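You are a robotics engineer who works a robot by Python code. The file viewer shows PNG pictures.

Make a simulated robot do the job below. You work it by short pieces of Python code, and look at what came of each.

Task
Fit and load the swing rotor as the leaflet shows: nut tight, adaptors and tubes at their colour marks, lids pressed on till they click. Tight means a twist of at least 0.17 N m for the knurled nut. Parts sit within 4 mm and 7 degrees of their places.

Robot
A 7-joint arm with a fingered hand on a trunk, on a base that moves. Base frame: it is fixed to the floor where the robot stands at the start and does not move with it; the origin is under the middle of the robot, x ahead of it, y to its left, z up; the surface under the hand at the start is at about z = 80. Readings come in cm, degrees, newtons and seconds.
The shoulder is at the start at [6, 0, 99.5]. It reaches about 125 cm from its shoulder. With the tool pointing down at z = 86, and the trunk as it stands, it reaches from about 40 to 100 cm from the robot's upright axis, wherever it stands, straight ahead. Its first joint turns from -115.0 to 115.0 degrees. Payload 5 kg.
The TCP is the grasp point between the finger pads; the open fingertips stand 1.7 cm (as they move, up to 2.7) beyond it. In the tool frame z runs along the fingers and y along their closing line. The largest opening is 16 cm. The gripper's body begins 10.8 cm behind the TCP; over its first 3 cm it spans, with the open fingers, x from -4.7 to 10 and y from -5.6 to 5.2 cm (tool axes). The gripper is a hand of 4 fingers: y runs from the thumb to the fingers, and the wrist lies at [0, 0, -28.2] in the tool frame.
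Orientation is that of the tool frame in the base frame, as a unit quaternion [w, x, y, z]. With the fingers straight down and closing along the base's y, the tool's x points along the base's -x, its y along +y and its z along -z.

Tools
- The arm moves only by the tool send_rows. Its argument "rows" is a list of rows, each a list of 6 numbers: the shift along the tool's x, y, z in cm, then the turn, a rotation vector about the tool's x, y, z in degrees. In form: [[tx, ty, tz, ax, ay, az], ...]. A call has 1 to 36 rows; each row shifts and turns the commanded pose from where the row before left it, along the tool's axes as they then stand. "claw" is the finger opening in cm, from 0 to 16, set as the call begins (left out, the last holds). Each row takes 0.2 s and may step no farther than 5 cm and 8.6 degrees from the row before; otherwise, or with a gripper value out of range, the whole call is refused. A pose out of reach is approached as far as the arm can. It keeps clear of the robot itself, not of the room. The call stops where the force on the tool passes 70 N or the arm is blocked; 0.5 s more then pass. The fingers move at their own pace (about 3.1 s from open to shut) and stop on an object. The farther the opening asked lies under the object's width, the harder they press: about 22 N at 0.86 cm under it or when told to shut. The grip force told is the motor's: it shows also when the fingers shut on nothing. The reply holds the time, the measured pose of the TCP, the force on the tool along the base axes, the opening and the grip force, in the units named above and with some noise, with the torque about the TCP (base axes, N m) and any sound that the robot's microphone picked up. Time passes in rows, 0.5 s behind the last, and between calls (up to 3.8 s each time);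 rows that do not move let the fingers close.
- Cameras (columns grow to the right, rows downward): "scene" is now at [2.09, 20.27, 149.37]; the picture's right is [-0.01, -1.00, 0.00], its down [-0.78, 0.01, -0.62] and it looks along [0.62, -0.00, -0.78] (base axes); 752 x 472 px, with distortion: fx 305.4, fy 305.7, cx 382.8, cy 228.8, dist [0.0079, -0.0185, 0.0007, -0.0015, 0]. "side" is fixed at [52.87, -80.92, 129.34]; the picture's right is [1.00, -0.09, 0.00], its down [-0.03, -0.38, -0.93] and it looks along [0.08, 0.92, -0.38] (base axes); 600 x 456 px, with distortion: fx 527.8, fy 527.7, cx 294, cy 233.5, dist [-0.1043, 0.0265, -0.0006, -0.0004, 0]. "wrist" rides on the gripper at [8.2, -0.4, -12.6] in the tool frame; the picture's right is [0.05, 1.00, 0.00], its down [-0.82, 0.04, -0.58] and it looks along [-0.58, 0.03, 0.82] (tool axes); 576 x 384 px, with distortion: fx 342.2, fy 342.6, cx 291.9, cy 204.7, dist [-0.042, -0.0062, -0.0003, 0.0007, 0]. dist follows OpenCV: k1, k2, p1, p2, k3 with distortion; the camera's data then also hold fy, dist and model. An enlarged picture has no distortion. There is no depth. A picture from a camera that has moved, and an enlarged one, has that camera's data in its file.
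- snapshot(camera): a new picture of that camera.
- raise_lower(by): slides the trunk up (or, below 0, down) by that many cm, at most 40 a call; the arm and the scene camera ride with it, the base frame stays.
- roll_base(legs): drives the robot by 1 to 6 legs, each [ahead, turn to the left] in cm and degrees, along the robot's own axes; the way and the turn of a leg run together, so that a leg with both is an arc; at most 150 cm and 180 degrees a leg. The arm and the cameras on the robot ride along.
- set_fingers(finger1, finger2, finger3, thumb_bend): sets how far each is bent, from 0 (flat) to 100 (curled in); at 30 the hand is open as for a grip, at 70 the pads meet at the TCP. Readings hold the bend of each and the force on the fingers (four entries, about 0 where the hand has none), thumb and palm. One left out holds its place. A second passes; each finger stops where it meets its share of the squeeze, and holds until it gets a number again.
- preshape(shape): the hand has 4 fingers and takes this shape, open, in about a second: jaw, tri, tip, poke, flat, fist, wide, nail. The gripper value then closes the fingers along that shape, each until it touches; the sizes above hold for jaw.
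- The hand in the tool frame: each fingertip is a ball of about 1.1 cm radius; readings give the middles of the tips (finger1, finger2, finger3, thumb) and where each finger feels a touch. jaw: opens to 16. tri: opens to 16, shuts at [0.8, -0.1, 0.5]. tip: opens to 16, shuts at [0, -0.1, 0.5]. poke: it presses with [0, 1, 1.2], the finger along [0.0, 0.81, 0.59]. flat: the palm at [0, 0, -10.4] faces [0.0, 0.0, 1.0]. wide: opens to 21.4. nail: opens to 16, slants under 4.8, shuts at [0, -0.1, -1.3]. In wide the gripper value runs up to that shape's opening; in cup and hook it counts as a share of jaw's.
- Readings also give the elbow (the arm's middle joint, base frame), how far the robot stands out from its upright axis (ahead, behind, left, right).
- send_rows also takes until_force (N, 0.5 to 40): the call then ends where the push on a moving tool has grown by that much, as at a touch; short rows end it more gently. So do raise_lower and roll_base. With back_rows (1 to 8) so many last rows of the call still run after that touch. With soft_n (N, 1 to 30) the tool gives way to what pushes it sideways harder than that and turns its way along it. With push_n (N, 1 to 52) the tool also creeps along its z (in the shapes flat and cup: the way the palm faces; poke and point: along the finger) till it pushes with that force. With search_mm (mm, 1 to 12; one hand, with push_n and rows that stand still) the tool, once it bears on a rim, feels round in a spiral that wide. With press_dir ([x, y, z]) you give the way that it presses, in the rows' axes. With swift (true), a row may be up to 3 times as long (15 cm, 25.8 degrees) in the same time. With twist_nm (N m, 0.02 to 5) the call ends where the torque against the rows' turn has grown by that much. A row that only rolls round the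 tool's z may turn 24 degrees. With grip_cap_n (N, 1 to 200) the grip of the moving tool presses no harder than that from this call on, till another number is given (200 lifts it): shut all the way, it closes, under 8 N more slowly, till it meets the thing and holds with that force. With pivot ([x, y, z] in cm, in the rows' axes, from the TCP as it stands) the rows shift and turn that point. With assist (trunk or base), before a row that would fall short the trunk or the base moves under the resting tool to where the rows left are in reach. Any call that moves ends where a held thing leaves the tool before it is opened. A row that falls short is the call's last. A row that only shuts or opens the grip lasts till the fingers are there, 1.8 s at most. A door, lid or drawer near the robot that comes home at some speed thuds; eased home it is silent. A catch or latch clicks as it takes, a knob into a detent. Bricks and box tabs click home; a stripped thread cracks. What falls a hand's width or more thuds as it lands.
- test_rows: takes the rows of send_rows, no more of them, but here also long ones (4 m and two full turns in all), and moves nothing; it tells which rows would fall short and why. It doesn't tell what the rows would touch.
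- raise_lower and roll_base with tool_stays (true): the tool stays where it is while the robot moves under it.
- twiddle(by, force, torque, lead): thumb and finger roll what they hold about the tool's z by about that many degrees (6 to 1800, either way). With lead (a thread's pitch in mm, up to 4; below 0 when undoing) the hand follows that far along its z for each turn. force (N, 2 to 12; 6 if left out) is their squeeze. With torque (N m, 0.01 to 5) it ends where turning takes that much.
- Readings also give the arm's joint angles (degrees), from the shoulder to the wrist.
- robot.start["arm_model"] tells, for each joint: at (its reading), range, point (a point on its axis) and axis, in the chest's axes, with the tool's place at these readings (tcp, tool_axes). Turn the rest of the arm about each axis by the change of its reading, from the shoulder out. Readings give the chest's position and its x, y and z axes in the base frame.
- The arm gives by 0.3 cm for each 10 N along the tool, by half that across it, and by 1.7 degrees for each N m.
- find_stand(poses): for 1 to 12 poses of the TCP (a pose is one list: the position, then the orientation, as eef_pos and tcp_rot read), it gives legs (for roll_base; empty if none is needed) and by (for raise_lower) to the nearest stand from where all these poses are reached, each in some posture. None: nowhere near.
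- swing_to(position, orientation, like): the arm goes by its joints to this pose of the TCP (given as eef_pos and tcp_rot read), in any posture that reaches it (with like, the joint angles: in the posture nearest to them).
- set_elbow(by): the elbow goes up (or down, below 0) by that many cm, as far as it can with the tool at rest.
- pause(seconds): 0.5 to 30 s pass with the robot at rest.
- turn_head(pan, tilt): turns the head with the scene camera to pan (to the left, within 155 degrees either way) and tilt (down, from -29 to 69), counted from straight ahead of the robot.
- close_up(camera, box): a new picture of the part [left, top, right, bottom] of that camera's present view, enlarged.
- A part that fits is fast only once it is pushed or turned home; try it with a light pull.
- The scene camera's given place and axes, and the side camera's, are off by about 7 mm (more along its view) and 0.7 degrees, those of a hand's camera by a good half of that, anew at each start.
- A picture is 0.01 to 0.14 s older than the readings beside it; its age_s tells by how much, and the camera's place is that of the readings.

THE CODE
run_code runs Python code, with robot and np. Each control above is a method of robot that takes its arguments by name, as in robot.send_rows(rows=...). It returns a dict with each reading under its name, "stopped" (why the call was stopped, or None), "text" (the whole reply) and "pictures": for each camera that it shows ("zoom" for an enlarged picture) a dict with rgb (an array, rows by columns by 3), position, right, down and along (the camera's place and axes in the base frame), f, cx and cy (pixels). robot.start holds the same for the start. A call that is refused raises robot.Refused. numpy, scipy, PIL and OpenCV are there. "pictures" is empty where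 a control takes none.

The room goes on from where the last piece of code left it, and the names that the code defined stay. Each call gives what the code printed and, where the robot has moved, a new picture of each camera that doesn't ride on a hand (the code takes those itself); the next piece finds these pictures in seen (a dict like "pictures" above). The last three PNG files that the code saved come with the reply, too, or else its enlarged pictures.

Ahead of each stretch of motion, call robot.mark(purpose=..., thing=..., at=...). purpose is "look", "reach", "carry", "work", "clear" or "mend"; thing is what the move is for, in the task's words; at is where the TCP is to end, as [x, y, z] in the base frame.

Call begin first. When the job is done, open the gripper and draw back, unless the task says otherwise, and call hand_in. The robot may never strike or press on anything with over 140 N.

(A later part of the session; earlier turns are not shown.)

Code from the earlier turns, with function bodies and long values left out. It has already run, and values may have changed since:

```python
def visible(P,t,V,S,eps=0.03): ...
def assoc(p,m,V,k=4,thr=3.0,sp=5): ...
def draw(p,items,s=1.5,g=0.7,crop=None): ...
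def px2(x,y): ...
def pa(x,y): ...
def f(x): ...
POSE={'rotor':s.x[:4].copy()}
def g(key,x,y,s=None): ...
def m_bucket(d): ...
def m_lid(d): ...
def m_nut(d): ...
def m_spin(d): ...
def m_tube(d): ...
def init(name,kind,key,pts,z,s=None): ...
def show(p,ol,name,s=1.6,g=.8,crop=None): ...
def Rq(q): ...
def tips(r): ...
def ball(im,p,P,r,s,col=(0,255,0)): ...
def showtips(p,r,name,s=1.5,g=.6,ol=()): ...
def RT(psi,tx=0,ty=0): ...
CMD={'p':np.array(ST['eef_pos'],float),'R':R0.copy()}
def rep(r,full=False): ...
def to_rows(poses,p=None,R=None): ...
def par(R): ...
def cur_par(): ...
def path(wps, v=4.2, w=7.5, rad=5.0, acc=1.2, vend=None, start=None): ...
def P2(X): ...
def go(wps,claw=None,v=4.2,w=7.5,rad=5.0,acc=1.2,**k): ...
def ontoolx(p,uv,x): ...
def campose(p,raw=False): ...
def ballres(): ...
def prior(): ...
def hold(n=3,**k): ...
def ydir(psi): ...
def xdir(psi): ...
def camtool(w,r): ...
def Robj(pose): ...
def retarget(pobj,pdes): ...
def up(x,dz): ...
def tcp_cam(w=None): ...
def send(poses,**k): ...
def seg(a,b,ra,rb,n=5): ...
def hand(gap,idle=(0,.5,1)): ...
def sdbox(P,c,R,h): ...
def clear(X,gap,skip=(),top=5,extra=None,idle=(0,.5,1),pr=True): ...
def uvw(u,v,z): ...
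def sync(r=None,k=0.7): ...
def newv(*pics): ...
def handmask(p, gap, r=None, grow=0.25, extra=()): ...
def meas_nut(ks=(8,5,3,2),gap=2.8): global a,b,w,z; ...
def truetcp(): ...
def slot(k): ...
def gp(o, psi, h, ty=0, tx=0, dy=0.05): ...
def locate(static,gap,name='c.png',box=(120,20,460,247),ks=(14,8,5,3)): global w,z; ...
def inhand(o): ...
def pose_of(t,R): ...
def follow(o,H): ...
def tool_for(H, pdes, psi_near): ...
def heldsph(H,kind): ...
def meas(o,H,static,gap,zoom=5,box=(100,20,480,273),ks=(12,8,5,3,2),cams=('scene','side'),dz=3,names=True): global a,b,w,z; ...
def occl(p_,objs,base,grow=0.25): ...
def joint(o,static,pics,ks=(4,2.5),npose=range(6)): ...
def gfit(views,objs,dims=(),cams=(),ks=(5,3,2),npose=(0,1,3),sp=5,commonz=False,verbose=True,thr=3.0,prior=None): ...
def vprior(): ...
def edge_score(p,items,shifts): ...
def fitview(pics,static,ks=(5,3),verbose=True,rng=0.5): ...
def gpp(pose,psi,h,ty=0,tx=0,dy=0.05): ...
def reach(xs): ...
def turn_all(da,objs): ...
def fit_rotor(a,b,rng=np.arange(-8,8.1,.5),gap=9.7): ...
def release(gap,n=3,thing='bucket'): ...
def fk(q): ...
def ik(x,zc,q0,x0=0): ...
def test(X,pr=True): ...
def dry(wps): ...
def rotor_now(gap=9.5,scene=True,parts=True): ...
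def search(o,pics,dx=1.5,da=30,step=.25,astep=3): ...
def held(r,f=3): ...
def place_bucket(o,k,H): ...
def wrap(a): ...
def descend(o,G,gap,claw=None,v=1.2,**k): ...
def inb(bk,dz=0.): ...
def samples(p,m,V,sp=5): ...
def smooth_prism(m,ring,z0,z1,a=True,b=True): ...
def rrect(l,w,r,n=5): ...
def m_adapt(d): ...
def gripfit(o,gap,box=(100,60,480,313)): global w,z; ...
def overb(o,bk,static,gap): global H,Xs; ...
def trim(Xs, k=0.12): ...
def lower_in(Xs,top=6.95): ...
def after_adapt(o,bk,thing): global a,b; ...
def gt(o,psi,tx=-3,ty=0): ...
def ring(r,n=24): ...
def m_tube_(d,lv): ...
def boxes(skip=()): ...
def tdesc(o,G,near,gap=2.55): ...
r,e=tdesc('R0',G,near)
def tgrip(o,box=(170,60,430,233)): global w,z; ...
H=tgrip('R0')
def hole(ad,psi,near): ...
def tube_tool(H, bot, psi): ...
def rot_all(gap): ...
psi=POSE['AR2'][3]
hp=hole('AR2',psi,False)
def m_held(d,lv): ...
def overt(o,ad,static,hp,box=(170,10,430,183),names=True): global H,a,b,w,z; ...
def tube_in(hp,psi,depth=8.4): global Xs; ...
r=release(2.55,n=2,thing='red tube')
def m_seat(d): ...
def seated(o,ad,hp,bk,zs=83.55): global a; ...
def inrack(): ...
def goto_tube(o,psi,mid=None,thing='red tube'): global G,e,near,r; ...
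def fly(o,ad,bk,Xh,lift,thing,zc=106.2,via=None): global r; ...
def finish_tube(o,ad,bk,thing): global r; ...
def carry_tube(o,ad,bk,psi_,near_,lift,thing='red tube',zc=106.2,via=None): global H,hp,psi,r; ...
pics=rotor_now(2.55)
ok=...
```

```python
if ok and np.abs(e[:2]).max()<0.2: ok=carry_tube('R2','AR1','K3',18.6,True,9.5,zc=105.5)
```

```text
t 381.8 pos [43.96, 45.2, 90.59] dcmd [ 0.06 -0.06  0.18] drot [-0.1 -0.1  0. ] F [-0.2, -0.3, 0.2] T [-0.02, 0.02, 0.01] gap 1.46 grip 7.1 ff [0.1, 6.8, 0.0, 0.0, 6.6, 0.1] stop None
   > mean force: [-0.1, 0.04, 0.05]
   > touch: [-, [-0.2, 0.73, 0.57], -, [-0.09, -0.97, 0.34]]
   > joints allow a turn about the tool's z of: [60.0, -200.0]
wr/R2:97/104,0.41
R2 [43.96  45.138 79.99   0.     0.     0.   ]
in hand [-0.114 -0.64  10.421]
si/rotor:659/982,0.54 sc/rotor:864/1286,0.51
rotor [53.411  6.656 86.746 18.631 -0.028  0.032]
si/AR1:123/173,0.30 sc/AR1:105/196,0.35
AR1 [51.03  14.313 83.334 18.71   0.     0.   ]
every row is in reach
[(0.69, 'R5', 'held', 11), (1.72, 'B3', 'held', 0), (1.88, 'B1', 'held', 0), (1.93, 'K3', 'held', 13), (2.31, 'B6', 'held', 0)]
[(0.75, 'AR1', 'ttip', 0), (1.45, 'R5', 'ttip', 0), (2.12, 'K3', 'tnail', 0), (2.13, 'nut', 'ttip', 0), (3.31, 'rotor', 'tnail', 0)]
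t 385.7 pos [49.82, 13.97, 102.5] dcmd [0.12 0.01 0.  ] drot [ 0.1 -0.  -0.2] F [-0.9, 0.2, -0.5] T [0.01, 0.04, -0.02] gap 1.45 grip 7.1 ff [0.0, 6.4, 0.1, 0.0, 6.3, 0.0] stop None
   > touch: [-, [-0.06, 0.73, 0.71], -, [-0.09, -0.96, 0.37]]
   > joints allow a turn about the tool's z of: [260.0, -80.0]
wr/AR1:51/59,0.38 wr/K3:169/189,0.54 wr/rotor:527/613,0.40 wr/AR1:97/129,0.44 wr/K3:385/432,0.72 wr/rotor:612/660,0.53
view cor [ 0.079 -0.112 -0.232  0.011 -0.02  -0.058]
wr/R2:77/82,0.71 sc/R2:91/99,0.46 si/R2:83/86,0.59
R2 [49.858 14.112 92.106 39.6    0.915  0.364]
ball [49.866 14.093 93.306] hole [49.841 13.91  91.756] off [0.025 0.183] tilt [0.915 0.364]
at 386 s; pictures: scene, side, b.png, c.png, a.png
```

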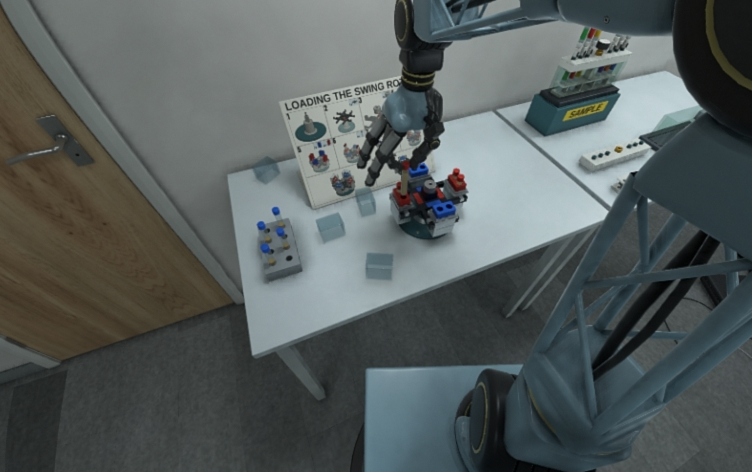

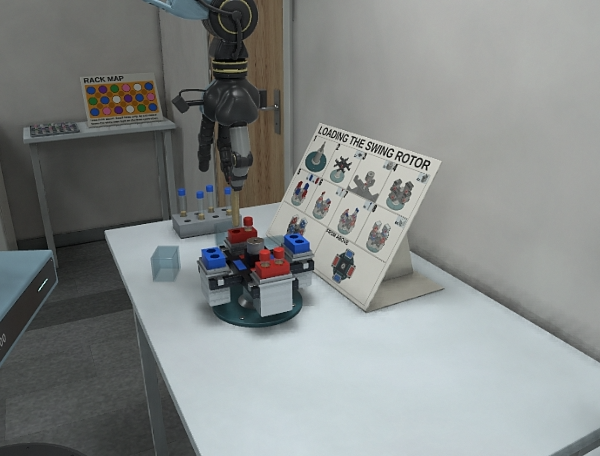

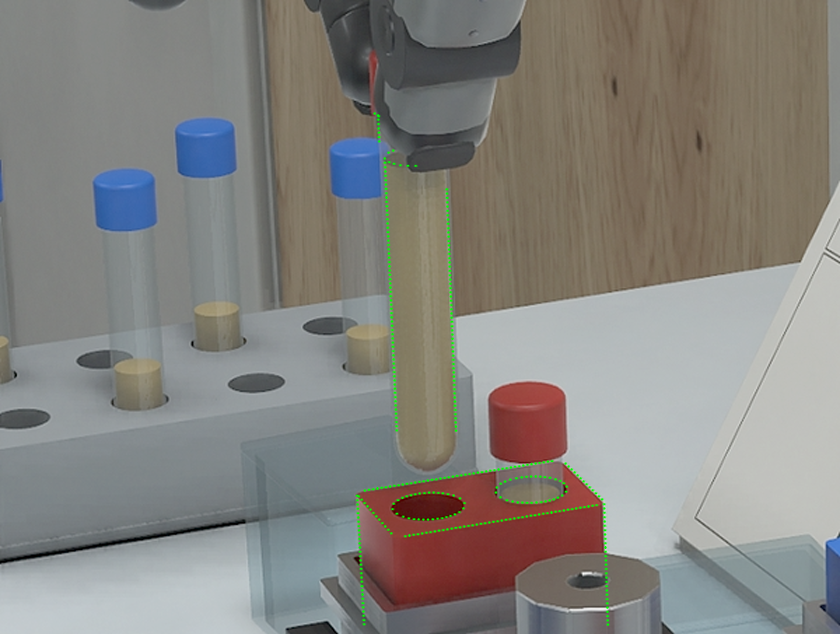

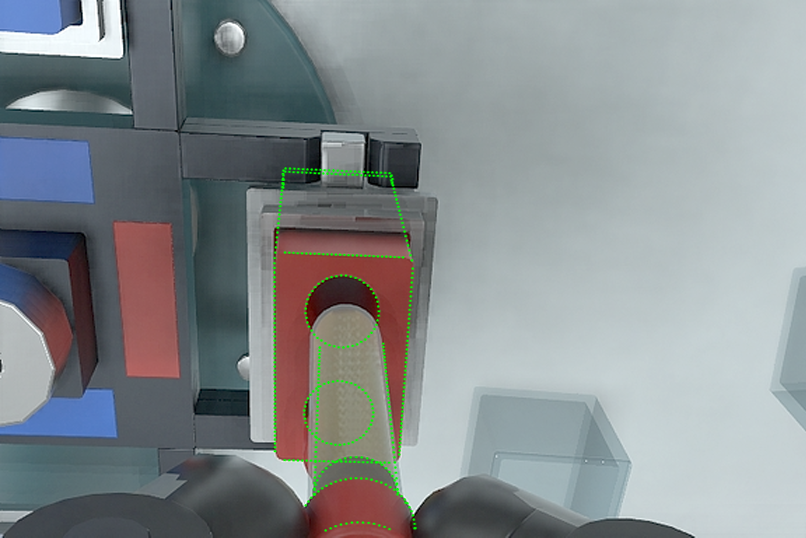

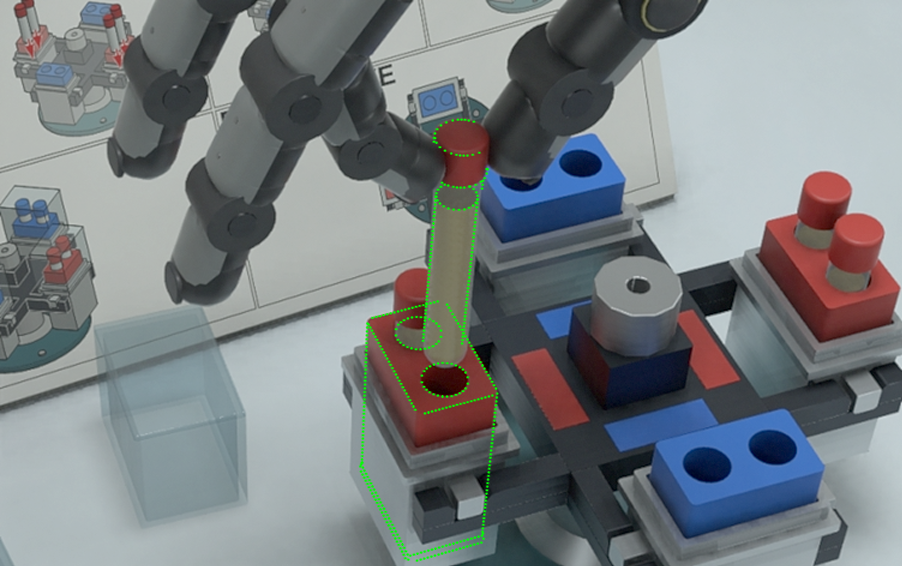

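```python
ok=finish_tube('R2','AR1','K3','red tube')
def tseat(ad,psi,near_,tx=-3,ty=0):
    POSE['tmp']=np.r_[hole(ad,psi,near_)[:2],83.62,0,0,0]; x=gt('tmp',psi,tx,ty); POSE.pop('tmp'); return x
for ad,ps in [('AB1',(-90,-80,-71.4,-60)),('AB2',(-90,-80,-71.4,-60,-50,-235,-251.4,90,108))]:
    for p_ in ps:
        print(ad,p_,[clear(tseat(ad,p_,n_),2.55,pr=False,skip=[ad,'K4' if ad=='AB1' else 'K2'])[0][:3] for n_ in(False,True)])
for o in ['B1','B3','B4','B6']:
    print(o,[(p_,clear(gt(o,p_),2.55,skip=[o],pr=False)[0][:2]) for p_ in (-110,-90,-70,-50,-30,-10,10)])
```

```text
t 390.2 pos [49.81, 13.97, 94.23] dcmd [ 0.1  -0.01  0.21] drot [ 0.2 -0.1 -0.2] F [-0.6, 1.0, 0.8] T [0.01, -0.02, 0.01] gap 1.36 grip 6.6 ff [0.1, 6.4, 0.0, 0.0, 6.6, 0.1] stop stopped in row 14: the force on the tool changed by as much as was asked; the commanded pose now lies on the row's line, as far along as the tool got
   > touch: [-, [-0.13, 0.77, 0.63], -, [-0.1, -1.0, 0.39]]
   > joints allow a turn about the tool's z of: [270.0, -80.0]
   > stopped in row 14: the force on the tool changed by as much as was asked; the commanded pose now lies on the row's line, as far along as the tool got
left 0.19284192120657906
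top now 94.09925035846875
t 391.9 pos [49.82, 13.98, 94.21] dcmd [0.11 0.   0.19] drot [ 0.2 -0.1 -0.2] F [0.0, 0.0, -0.4] T [-0.02, -0.03, -0.01] gap 2.39 grip 0.1 ff [0.1, 0.0, 0.0, 0.1, 0.1, 0.0] stop None
   > mean force: [-0.11, -0.08, 0.56]
   > joints allow a turn about the tool's z of: [270.0, -80.0]
wr/AR1:74/108,0.36 wr/K3:177/205,0.72 wr/rotor:543/677,0.40 wr/AR1:100/183,0.23 wr/K3:261/341,0.81 wr/rotor:483/570,0.43
view cor [ 0.06  -0.062 -0.126 -0.022  0.003 -0.056]
true [49.772 14.022 94.062] cmd [49.709 13.978 94.02 ] read [49.82, 13.98, 94.21] rot err [ 0.007 -0.112 -0.357]
wr/R2:45/47,0.48 sc/R2:44/44,0.52
R2 [49.816 13.983 83.659  0.     0.     0.   ]
top 94.20930371409169 off [-0.025  0.073]
AB1 -90 [(2.04, 'leaflet', 'idle'), (1.87, 'leaflet', 'idle')]
AB1 -80 [(1.89, 'leaflet', 'idle'), (1.72, 'leaflet', 'idle')]
AB1 -71.4 [(2.03, 'leaflet', 'idle'), (1.86, 'leaflet', 'idle')]
AB1 -60 [(1.96, 'leaflet', 'idle'), (1.79, 'leaflet', 'idle')]
AB2 -90 [(-0.66, 'R7', 'idle'), (0.1, 'nut', 'idle')]
AB2 -80 [(0.05, 'nut', 'idle'), (0.7, 'nut', 'idle')]
AB2 -71.4 [(0.22, 'nut', 'idle'), (0.36, 'nut', 'idle')]
AB2 -60 [(0.81, 'nut', 'idle'), (0.07, 'nut', 'idle')]
AB2 -50 [(0.21, 'nut', 'idle'), (-0.86, 'R2', 'idle')]
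AB2 -235 [(2.73, 'nut', 'ttip'), (2.06, 'nut', 'ttip')]
AB2 -251.4 [(2.24, 'nut', 'ttip'), (2.11, 'nut', 'ttip')]
AB2 90 [(2.1, 'nut', 'ttip'), (2.61, 'nut', 'ttip')]
AB2 108 [(2.23, 'nut', 'ttip'), (2.11, 'nut', 'ttip')]
B1 [(-110, (0.1, 'B4')), (-90, (0.44, 'B3')), (-70, (1.39, 'B3')), (-50, (0.45, 'B3')), (-30, (0.13, 'B6')), (-10, (0.25, 'B6')), (10, (1.12, 'B6'))]
B3 [(-110, (0.1, 'B6')), (-90, (0.8, 'B6')), (-70, (1.36, 'B1')), (-50, (1.78, 'B1')), (-30, (2.79, 'B1')), (-10, (3.16, 'B6')), (10, (2.22, 'B6'))]
B4 [(-110, (-0.54, 'B3')), (-90, (0.43, 'B6')), (-70, (-0.51, 'B3')), (-50, (0.44, 'B6')), (-30, (1.86, 'B6')), (-10, (2.97, 'B1')), (10, (2.03, 'B1'))]
B6 [(-110, (0.16, 'B3')), (-90, (0.9, 'B3')), (-70, (1.37, 'B4')), (-50, (0.75, 'B1')), (-30, (0.06, 'B1')), (-10, (0.18, 'B1')), (10, (1.0, 'B1'))]
at 392 s; pictures: scene, side, c.png, a.png
```

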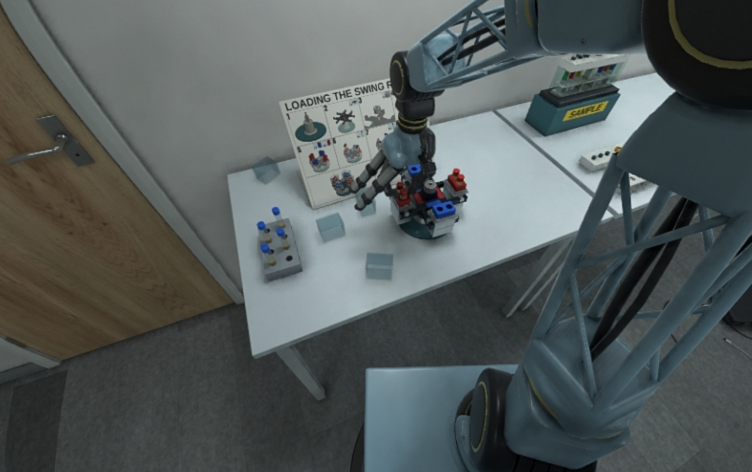

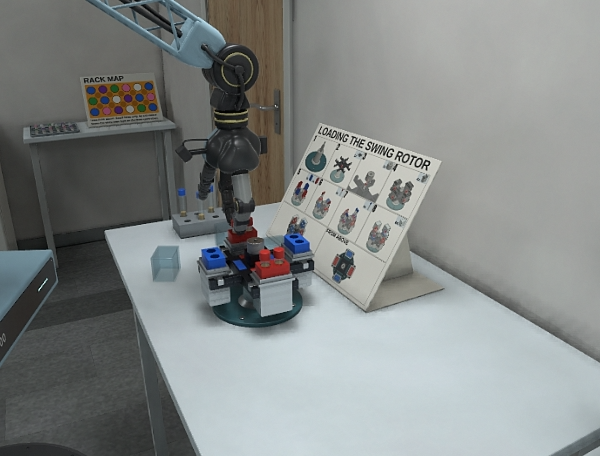

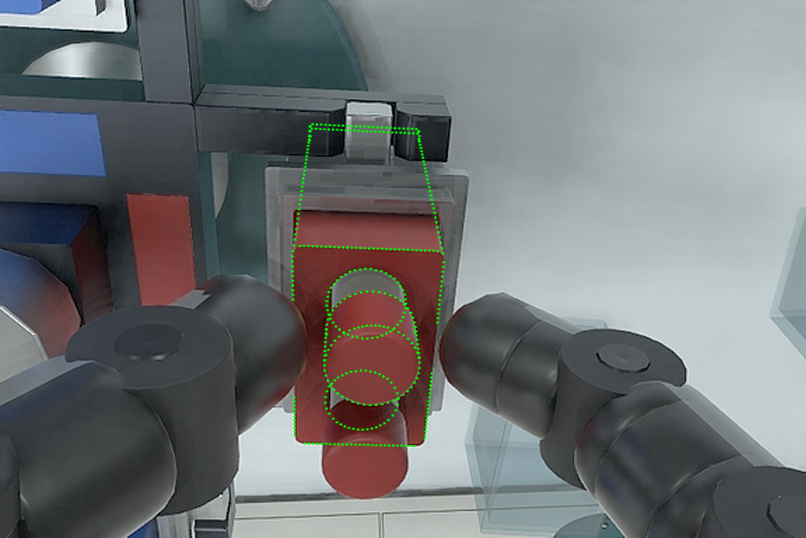

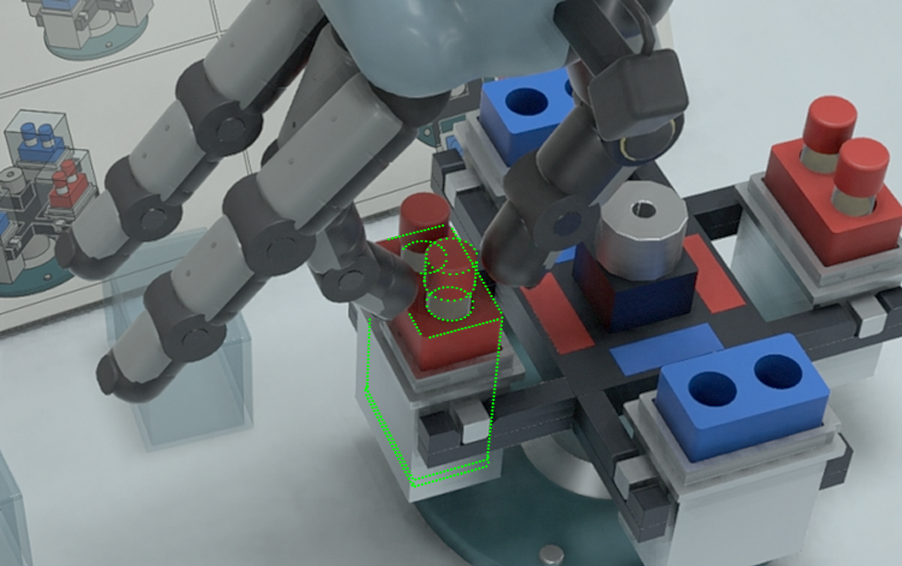

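```python
if ok: ok=goto_tube('B3',-28,thing='blue tube')
```

```text
every row is in reach
[(1.46, 'B3', 'ttip', 11), (2.94, 'R2', 'tnail', 0), (3.29, 'R5', 'tnail', 1), (3.96, 'B1', 'ttip', 11), (4.21, 'B6', 'ttip', 11)]
[(2.91, 'B1', 'th', 0), (3.72, 'B6', 'ttip', 0), (4.64, 'rack', 'tnail', 0), (7.11, 'L3', 'ttip', 0), (8.02, 'B4', 'th', 0)]
t 395.3 pos [47.34, 46.09, 93.34] dcmd [-0.02 -0.32 -0.02] drot [-0.2 -0.   0.3] F [0.0, 0.8, -0.6] T [0.02, 0.0, 0.0] gap 2.39 grip 0.1 ff [0.1, 0.0, 0.0, 0.1, 0.0, 0.0] stop None
   > joints allow a turn about the tool's z of: [50.0, -200.0]
wr/B3:73/75,0.35 wr/B1:59/66,0.23 wr/B6:50/50,0.33 wr/B3:83/89,0.28 wr/B1:88/94,0.30 wr/B6:93/93,0.43
view cor [-0.078 -0.246 -0.031  0.022 -0.003  0.015]
true [47.257 46.317 93.282] cmd [47.357 46.408 93.356] read [47.34, 46.09, 93.34] rot err [ 0.377 -0.01  -0.239]
t 397.1 pos [47.44, 46.28, 90.37] dcmd [ 0.13 -0.08  0.01] drot [-0.1 -0.1  0.5] F [-0.2, -0.2, -0.1] T [0.01, 0.02, -0.01] gap 2.39 grip 0.1 ff [0.1, 0.1, 0.0, 0.0, 0.0, 0.0] stop None
   > joints allow a turn about the tool's z of: [40.0, -200.0]
wr/B3:77/81,0.33 wr/B1:75/77,0.31 wr/B6:53/53,0.35 wr/B3:90/102,0.39 wr/B1:64/64,0.52 wr/B6:60/60,0.43
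view cor [-0.079 -0.214 -0.115  0.014  0.011  0.021]
true [47.298 46.358 90.265] cmd [47.307 46.363 90.356] read [47.44, 46.28, 90.37] rot err [ 0.447  0.021 -0.21 ]
err lateral/along/up [ 0.029 -0.072 -0.091]
at 397 s; pictures: scene, side, a.png, c.png
```

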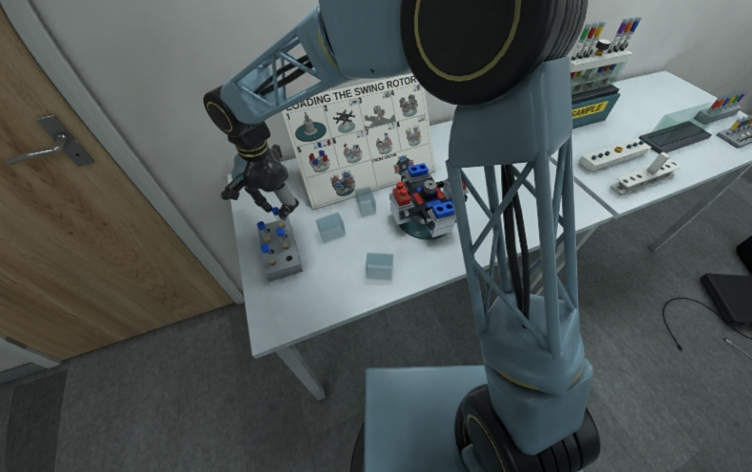

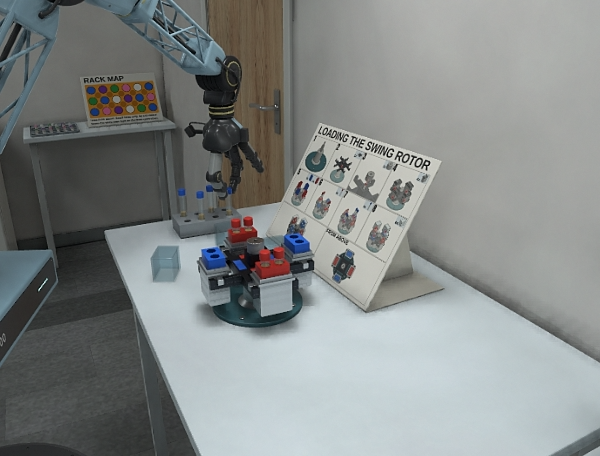

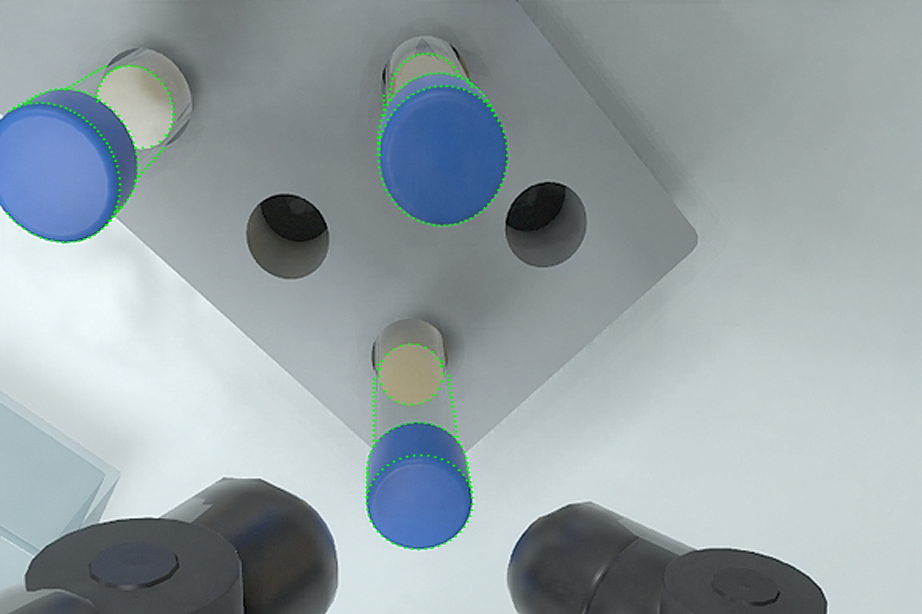

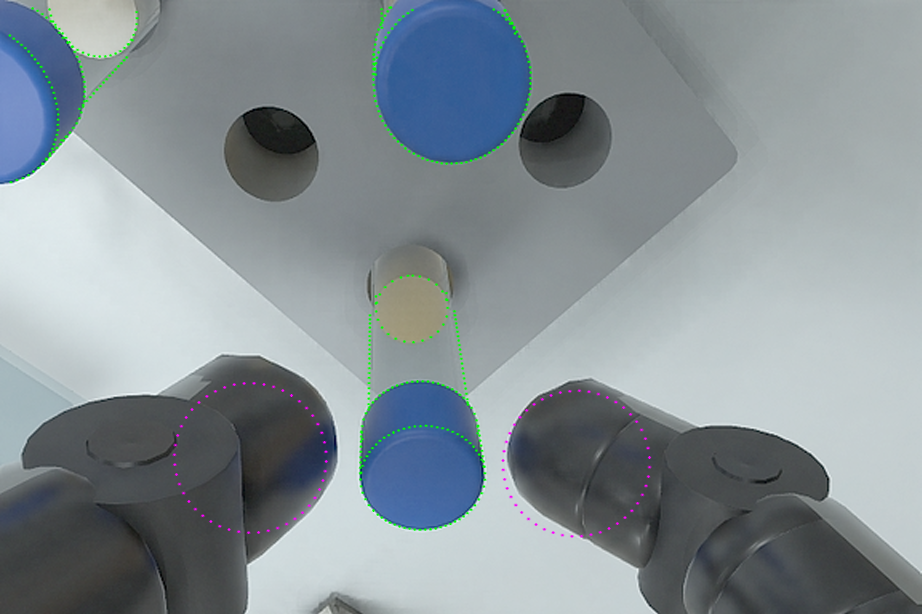

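```python
if ok and np.abs(e[:2]).max()<0.2: ok=carry_tube('B3','AB1','K4',-71.4,False,9.5,thing='blue tube',zc=105.8)
```

```text
t 398.6 pos [47.44, 46.27, 90.37] dcmd [ 0.14 -0.09  0.11] drot [-0.1 -0.1  0.5] F [0.3, -0.2, 0.2] T [0.02, 0.01, -0.02] gap 1.31 grip 7.3 ff [0.1, 6.4, 0.0, 0.0, 6.4, 0.1] stop None
   > mean force: [0.13, 0.15, 0.09]
   > touch: [-, [-0.01, 0.82, 0.58], -, [-0.09, -1.04, 0.47]]
   > joints allow a turn about the tool's z of: [40.0, -200.0]
wr/B3:104/120,0.54
B3 [47.293 46.277 79.99   0.     0.     0.   ]
in hand [-0.043 -0.602 10.257]
si/rotor:660/982,0.51 sc/rotor:803/1286,0.49
rotor [53.405  6.655 86.746 18.634 -0.028  0.032]
si/AB1:120/173,0.45 sc/AB1:133/193,0.37
AB1 [ 61.054   9.052  83.338 -71.517   0.      0.   ]
every row is in reach
[(1.93, 'K4', 'held', 15), (3.53, 'rack', 'held', 0), (3.81, 'B6', 'held', 0), (3.82, 'rotor', 'held', 15), (5.26, 'R5', 'held', 9)]
[(0.62, 'AB1', 'ttip', 0), (1.95, 'K4', 'tnail', 0), (2.04, 'leaflet', 'idle', 0), (2.23, 'prop', 'idle', 0), (2.43, 'nut', 'th', 0)]
t 402.9 pos [61.44, 8.0, 102.21] dcmd [-0.06  0.08 -0.12] drot [-0.1 -0.1  0.2] F [-1.0, 0.2, -0.9] T [-0.04, 0.01, 0.0] gap 1.3 grip 7.2 ff [0.1, 6.2, 0.1, 0.0, 6.3, 0.0] stop None
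   > touch: [-, [-0.01, 0.77, 0.52], -, [-0.18, -1.02, 0.5]]
   > joints allow a turn about the tool's z of: [190.0, -160.0]
wr/AB1:79/82,0.41 wr/K4:199/221,0.44 wr/rotor:553/636,0.41 wr/AB1:181/191,0.21 wr/K4:427/504,0.52 wr/rotor:609/661,0.48
view cor [-0.179 -0.009 -0.067 -0.029 -0.029 -0.111]
wr/B3:87/97,0.60 sc/B3:72/76,0.36 si/B3:130/137,0.51
B3 [ 61.569   7.977  91.977 -43.4     0.784  -0.773]
ball [61.553  7.96  93.177] hole [61.452  7.861 91.76 ] off [0.1   0.099] tilt [ 0.784 -0.773]
at 403 s; pictures: scene, side, b.png, c.png, a.png
```

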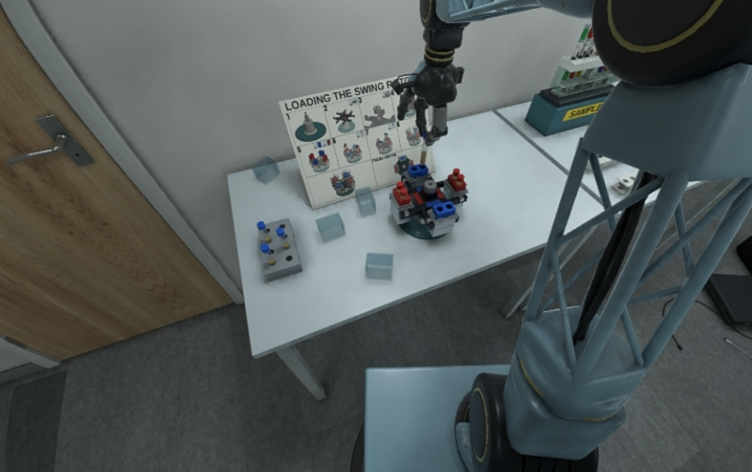

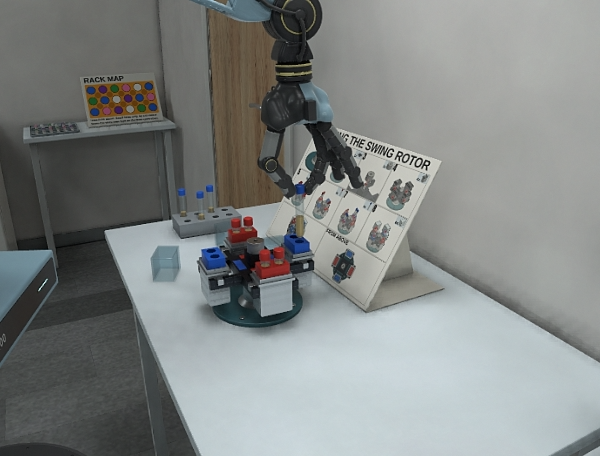

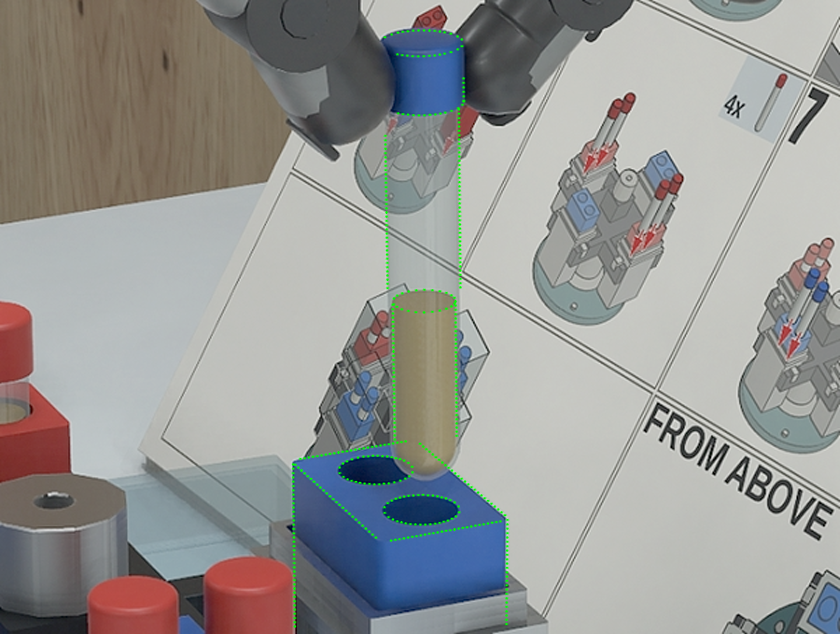

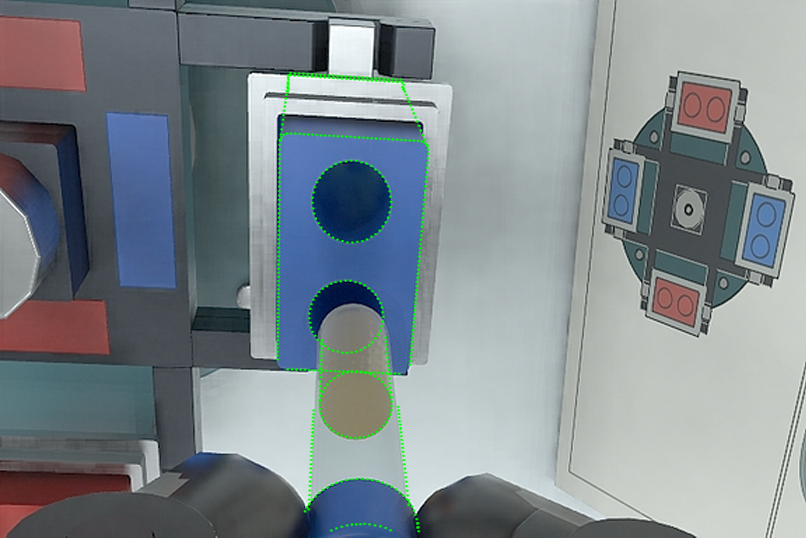

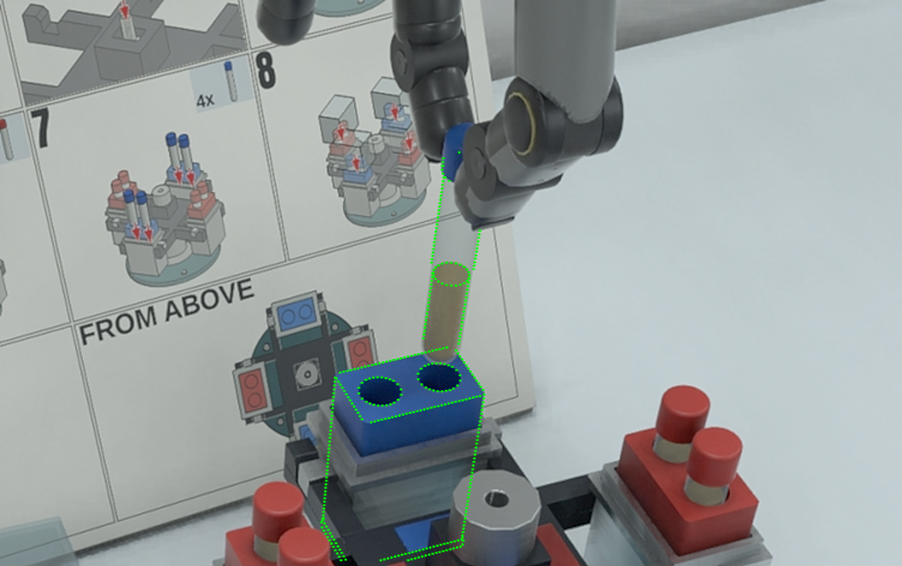

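```python
ok=finish_tube('B3','AB1','K4','blue tube')
if ok and abs(POSE['B3'][2]-83.63)<0.2: ok=goto_tube('B6',-70.5,thing='blue tube')
else: ok=False
```

```text
t 407.5 pos [61.66, 8.13, 93.82] dcmd [0.18 0.17 0.01] drot [ 0.2 -0.3  0.2] F [-0.2, 0.1, 1.1] T [0.0, -0.04, 0.03] gap 1.36 grip 6.7 ff [0.0, 6.8, 0.0, 0.0, 6.8, 0.0] stop stopped in row 14: the force on the tool changed by as much as was asked; the commanded pose now lies on the row's line, as far along as the tool got
   > touch: [-, [0.0, 0.91, 0.69], -, [-0.14, -0.87, 0.38]]
   > joints allow a turn about the tool's z of: [190.0, -140.0]
   > stopped in row 14: the force on the tool changed by as much as was asked; the commanded pose now lies on the row's line, as far along as the tool got
left 0.10684345164513331
top now 94.01721779910692
t 409.2 pos [61.66, 8.13, 93.78] dcmd [ 0.18  0.17 -0.03] drot [ 0.2 -0.3  0.2] F [-0.5, -0.8, -0.2] T [0.01, 0.0, 0.01] gap 2.71 grip 0.0 ff [0.0, 0.1, 0.0, 0.0, 0.0, 0.1] stop None
   > mean force: [-0.15, -0.13, 0.54]
   > joints allow a turn about the tool's z of: [190.0, -140.0]
wr/AB1:87/115,0.45 wr/K4:199/246,0.31 wr/rotor:589/703,0.38 wr/AB1:144/209,0.24 wr/K4:307/404,0.50 wr/rotor:354/436,0.44
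view cor [-0.157  0.026 -0.071 -0.01  -0.025 -0.057]
true [61.51   8.098 93.844] cmd [61.478  7.959 93.808] read [61.66, 8.13, 93.78] rot err [ 0.323 -0.433  0.163]
wr/B3:42/47,0.22 sc/B3:13/14,0.37
B3 [61.453  7.945 83.653  0.     0.     0.   ]
top 94.20346128444778 off [0.001 0.084]
every row is in reach
[(1.46, 'B6', 'ttip', 14), (2.65, 'B1', 'ttip', 14), (3.13, 'B4', 'tnail', 14), (3.22, 'R5', 'tnail', 2), (3.26, 'B3', 'ttip', 0)]
[(1.37, 'B4', 'th', 0), (1.81, 'B1', 'ttip', 0), (4.64, 'rack', 'tnail', 0), (8.34, 'table', 'tnail', 0), (9.06, 'leaflet', 'idle', 0)]
t 413.1 pos [42.61, 48.8, 93.4] dcmd [-0.06 -0.1   0.04] drot [-0.1 -0.2  0.1] F [0.9, 0.1, 0.0] T [0.01, -0.01, -0.03] gap 2.71 grip 0.0 ff [0.0, 0.0, 0.0, 0.0, 0.0, 0.0] stop None
   > joints allow a turn about the tool's z of: [0.0, -250.0]
wr/B6:74/75,0.31 wr/B1:3/3,0.43 wr/B4:78/78,0.12 wr/B6:88/90,0.22 wr/B1:0/0,0.00 wr/B4:64/65,0.37
view cor [-0.232 -0.14  -0.058  0.014 -0.031  0.004]
true [42.465 48.827 93.3  ] cmd [42.668 48.901 93.356] read [42.61, 48.8, 93.4] rot err [ 0.179 -0.159 -0.235]
t 414.9 pos [42.62, 49.01, 90.48] dcmd [0.05 0.15 0.12] drot [-0.  -0.1  0.2] F [0.1, 0.2, 0.5] T [0.02, 0.03, -0.05] gap 2.71 grip 0.1 ff [0.1, 0.0, 0.1, 0.0, 0.1, 0.1] stop None
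   > joints allow a turn about the tool's z of: [0.0, -250.0]
wr/B6:78/81,0.20 wr/B1:20/20,0.52 wr/B4:67/69,0.17 wr/B6:99/102,0.26 wr/B1:2/2,1.01 wr/B4:30/30,0.42
view cor [-0.194 -0.205  0.07   0.017 -0.019 -0.018]
true [42.58  48.955 90.354] cmd [42.566 48.864 90.356] read [42.62, 49.01, 90.48] rot err [ 0.181 -0.218 -0.114]
err lateral/along/up [ 0.08  -0.065 -0.002]
at 415 s; pictures: scene, side, a.png, c.png
```

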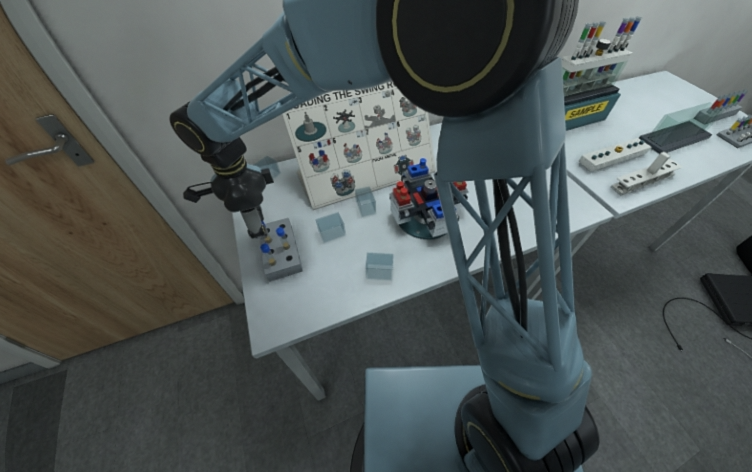

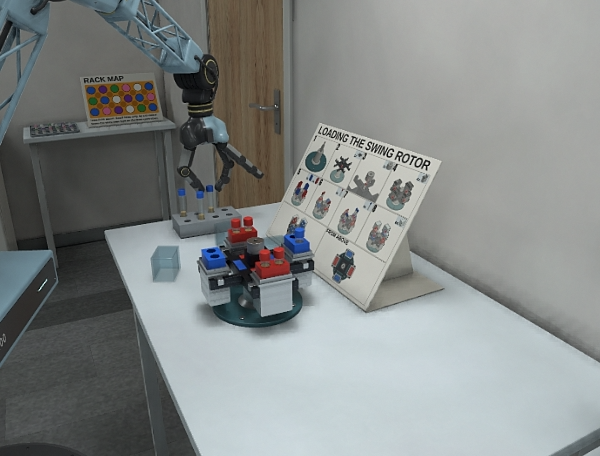

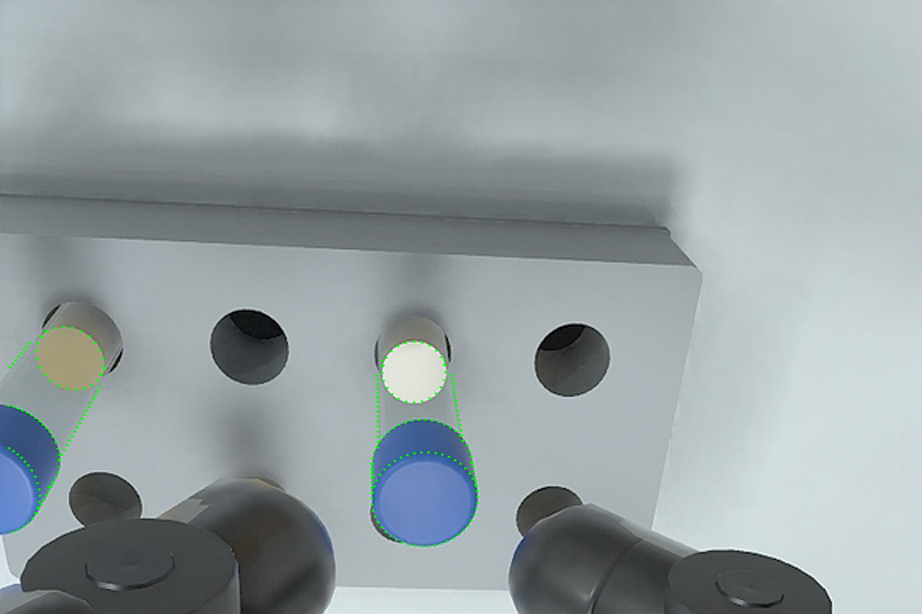

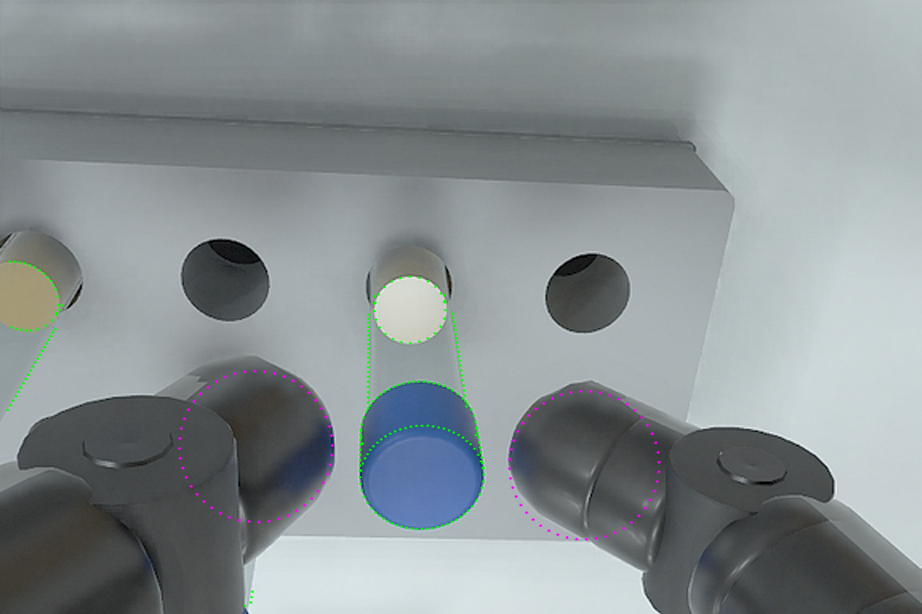

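```python
if ok and np.abs(e[:2]).max()<0.2: ok=carry_tube('B6','AB1','K4',-71.4,True,10,thing='blue tube',zc=105.8)
```

```text
t 416.6 pos [42.62, 48.99, 90.52] dcmd [0.04 0.04 0.17] drot [-0.1 -0.2  0.3] F [0.6, -0.4, 0.0] T [-0.01, 0.0, 0.01] gap 1.61 grip 7.4 ff [0.0, 5.1, 0.0, 0.0, 5.1, 0.1] stop None
   > mean force: [0.16, 0.05, -0.1]
   > touch: [-, [-0.15, 1.0, 0.47], -, [-0.16, -0.84, 0.36]]
   > joints allow a turn about the tool's z of: [0.0, -250.0]
wr/B6:113/118,0.78
B6 [42.609 48.818 79.99   0.     0.     0.   ]
in hand [-0.116 -0.546 10.389]
si/rotor:656/982,0.52 sc/rotor:716/1286,0.53
rotor [53.408  6.654 86.746 18.65  -0.028  0.032]
si/AB1:108/174,0.52 sc/AB1:124/193,0.38
AB1 [ 61.051   9.061  83.338 -71.799   0.      0.   ]
every row is in reach
[(0.64, 'B3', 'held', 16), (1.93, 'K4', 'held', 16), (2.91, 'B1', 'held', 1), (3.2, 'rack', 'held', 0), (3.95, 'rotor', 'held', 16)]
[(0.76, 'AB1', 'ttip', 0), (1.44, 'B3', 'ttip', 0), (1.97, 'leaflet', 'idle', 0), (2.08, 'nut', 'ttip', 0), (2.09, 'K4', 'tnail', 0)]
t 421.1 pos [60.75, 10.44, 102.4] dcmd [ 0.13  0.08 -0.06] drot [ 0.1 -0.  -0.1] F [0.7, 0.3, -0.2] T [-0.02, -0.01, -0.01] gap 1.6 grip 7.4 ff [0.0, 5.0, 0.0, 0.0, 4.9, 0.0] stop None
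   > touch: [-, [-0.11, 0.88, 0.51], -, [-0.14, -0.91, 0.36]]
   > joints allow a turn about the tool's z of: [180.0, -170.0]
wr/AB1:51/63,0.59 wr/K4:165/194,0.44 wr/rotor:509/607,0.33 wr/AB1:110/137,0.30 wr/K4:362/445,0.57 wr/rotor:595/651,0.40
view cor [-0.12  -0.228  0.105  0.021 -0.023 -0.053]
wr/B6:89/97,0.61 sc/B6:71/77,0.49 si/B6:125/134,0.51
B6 [60.778 10.341 91.974 -0.9    0.265 -0.165]
ball [60.775 10.335 93.174] hole [60.659 10.254 91.76 ] off [0.116 0.082] tilt [ 0.265 -0.165]
at 421 s; pictures: scene, side, b.png, c.png, a.png
```

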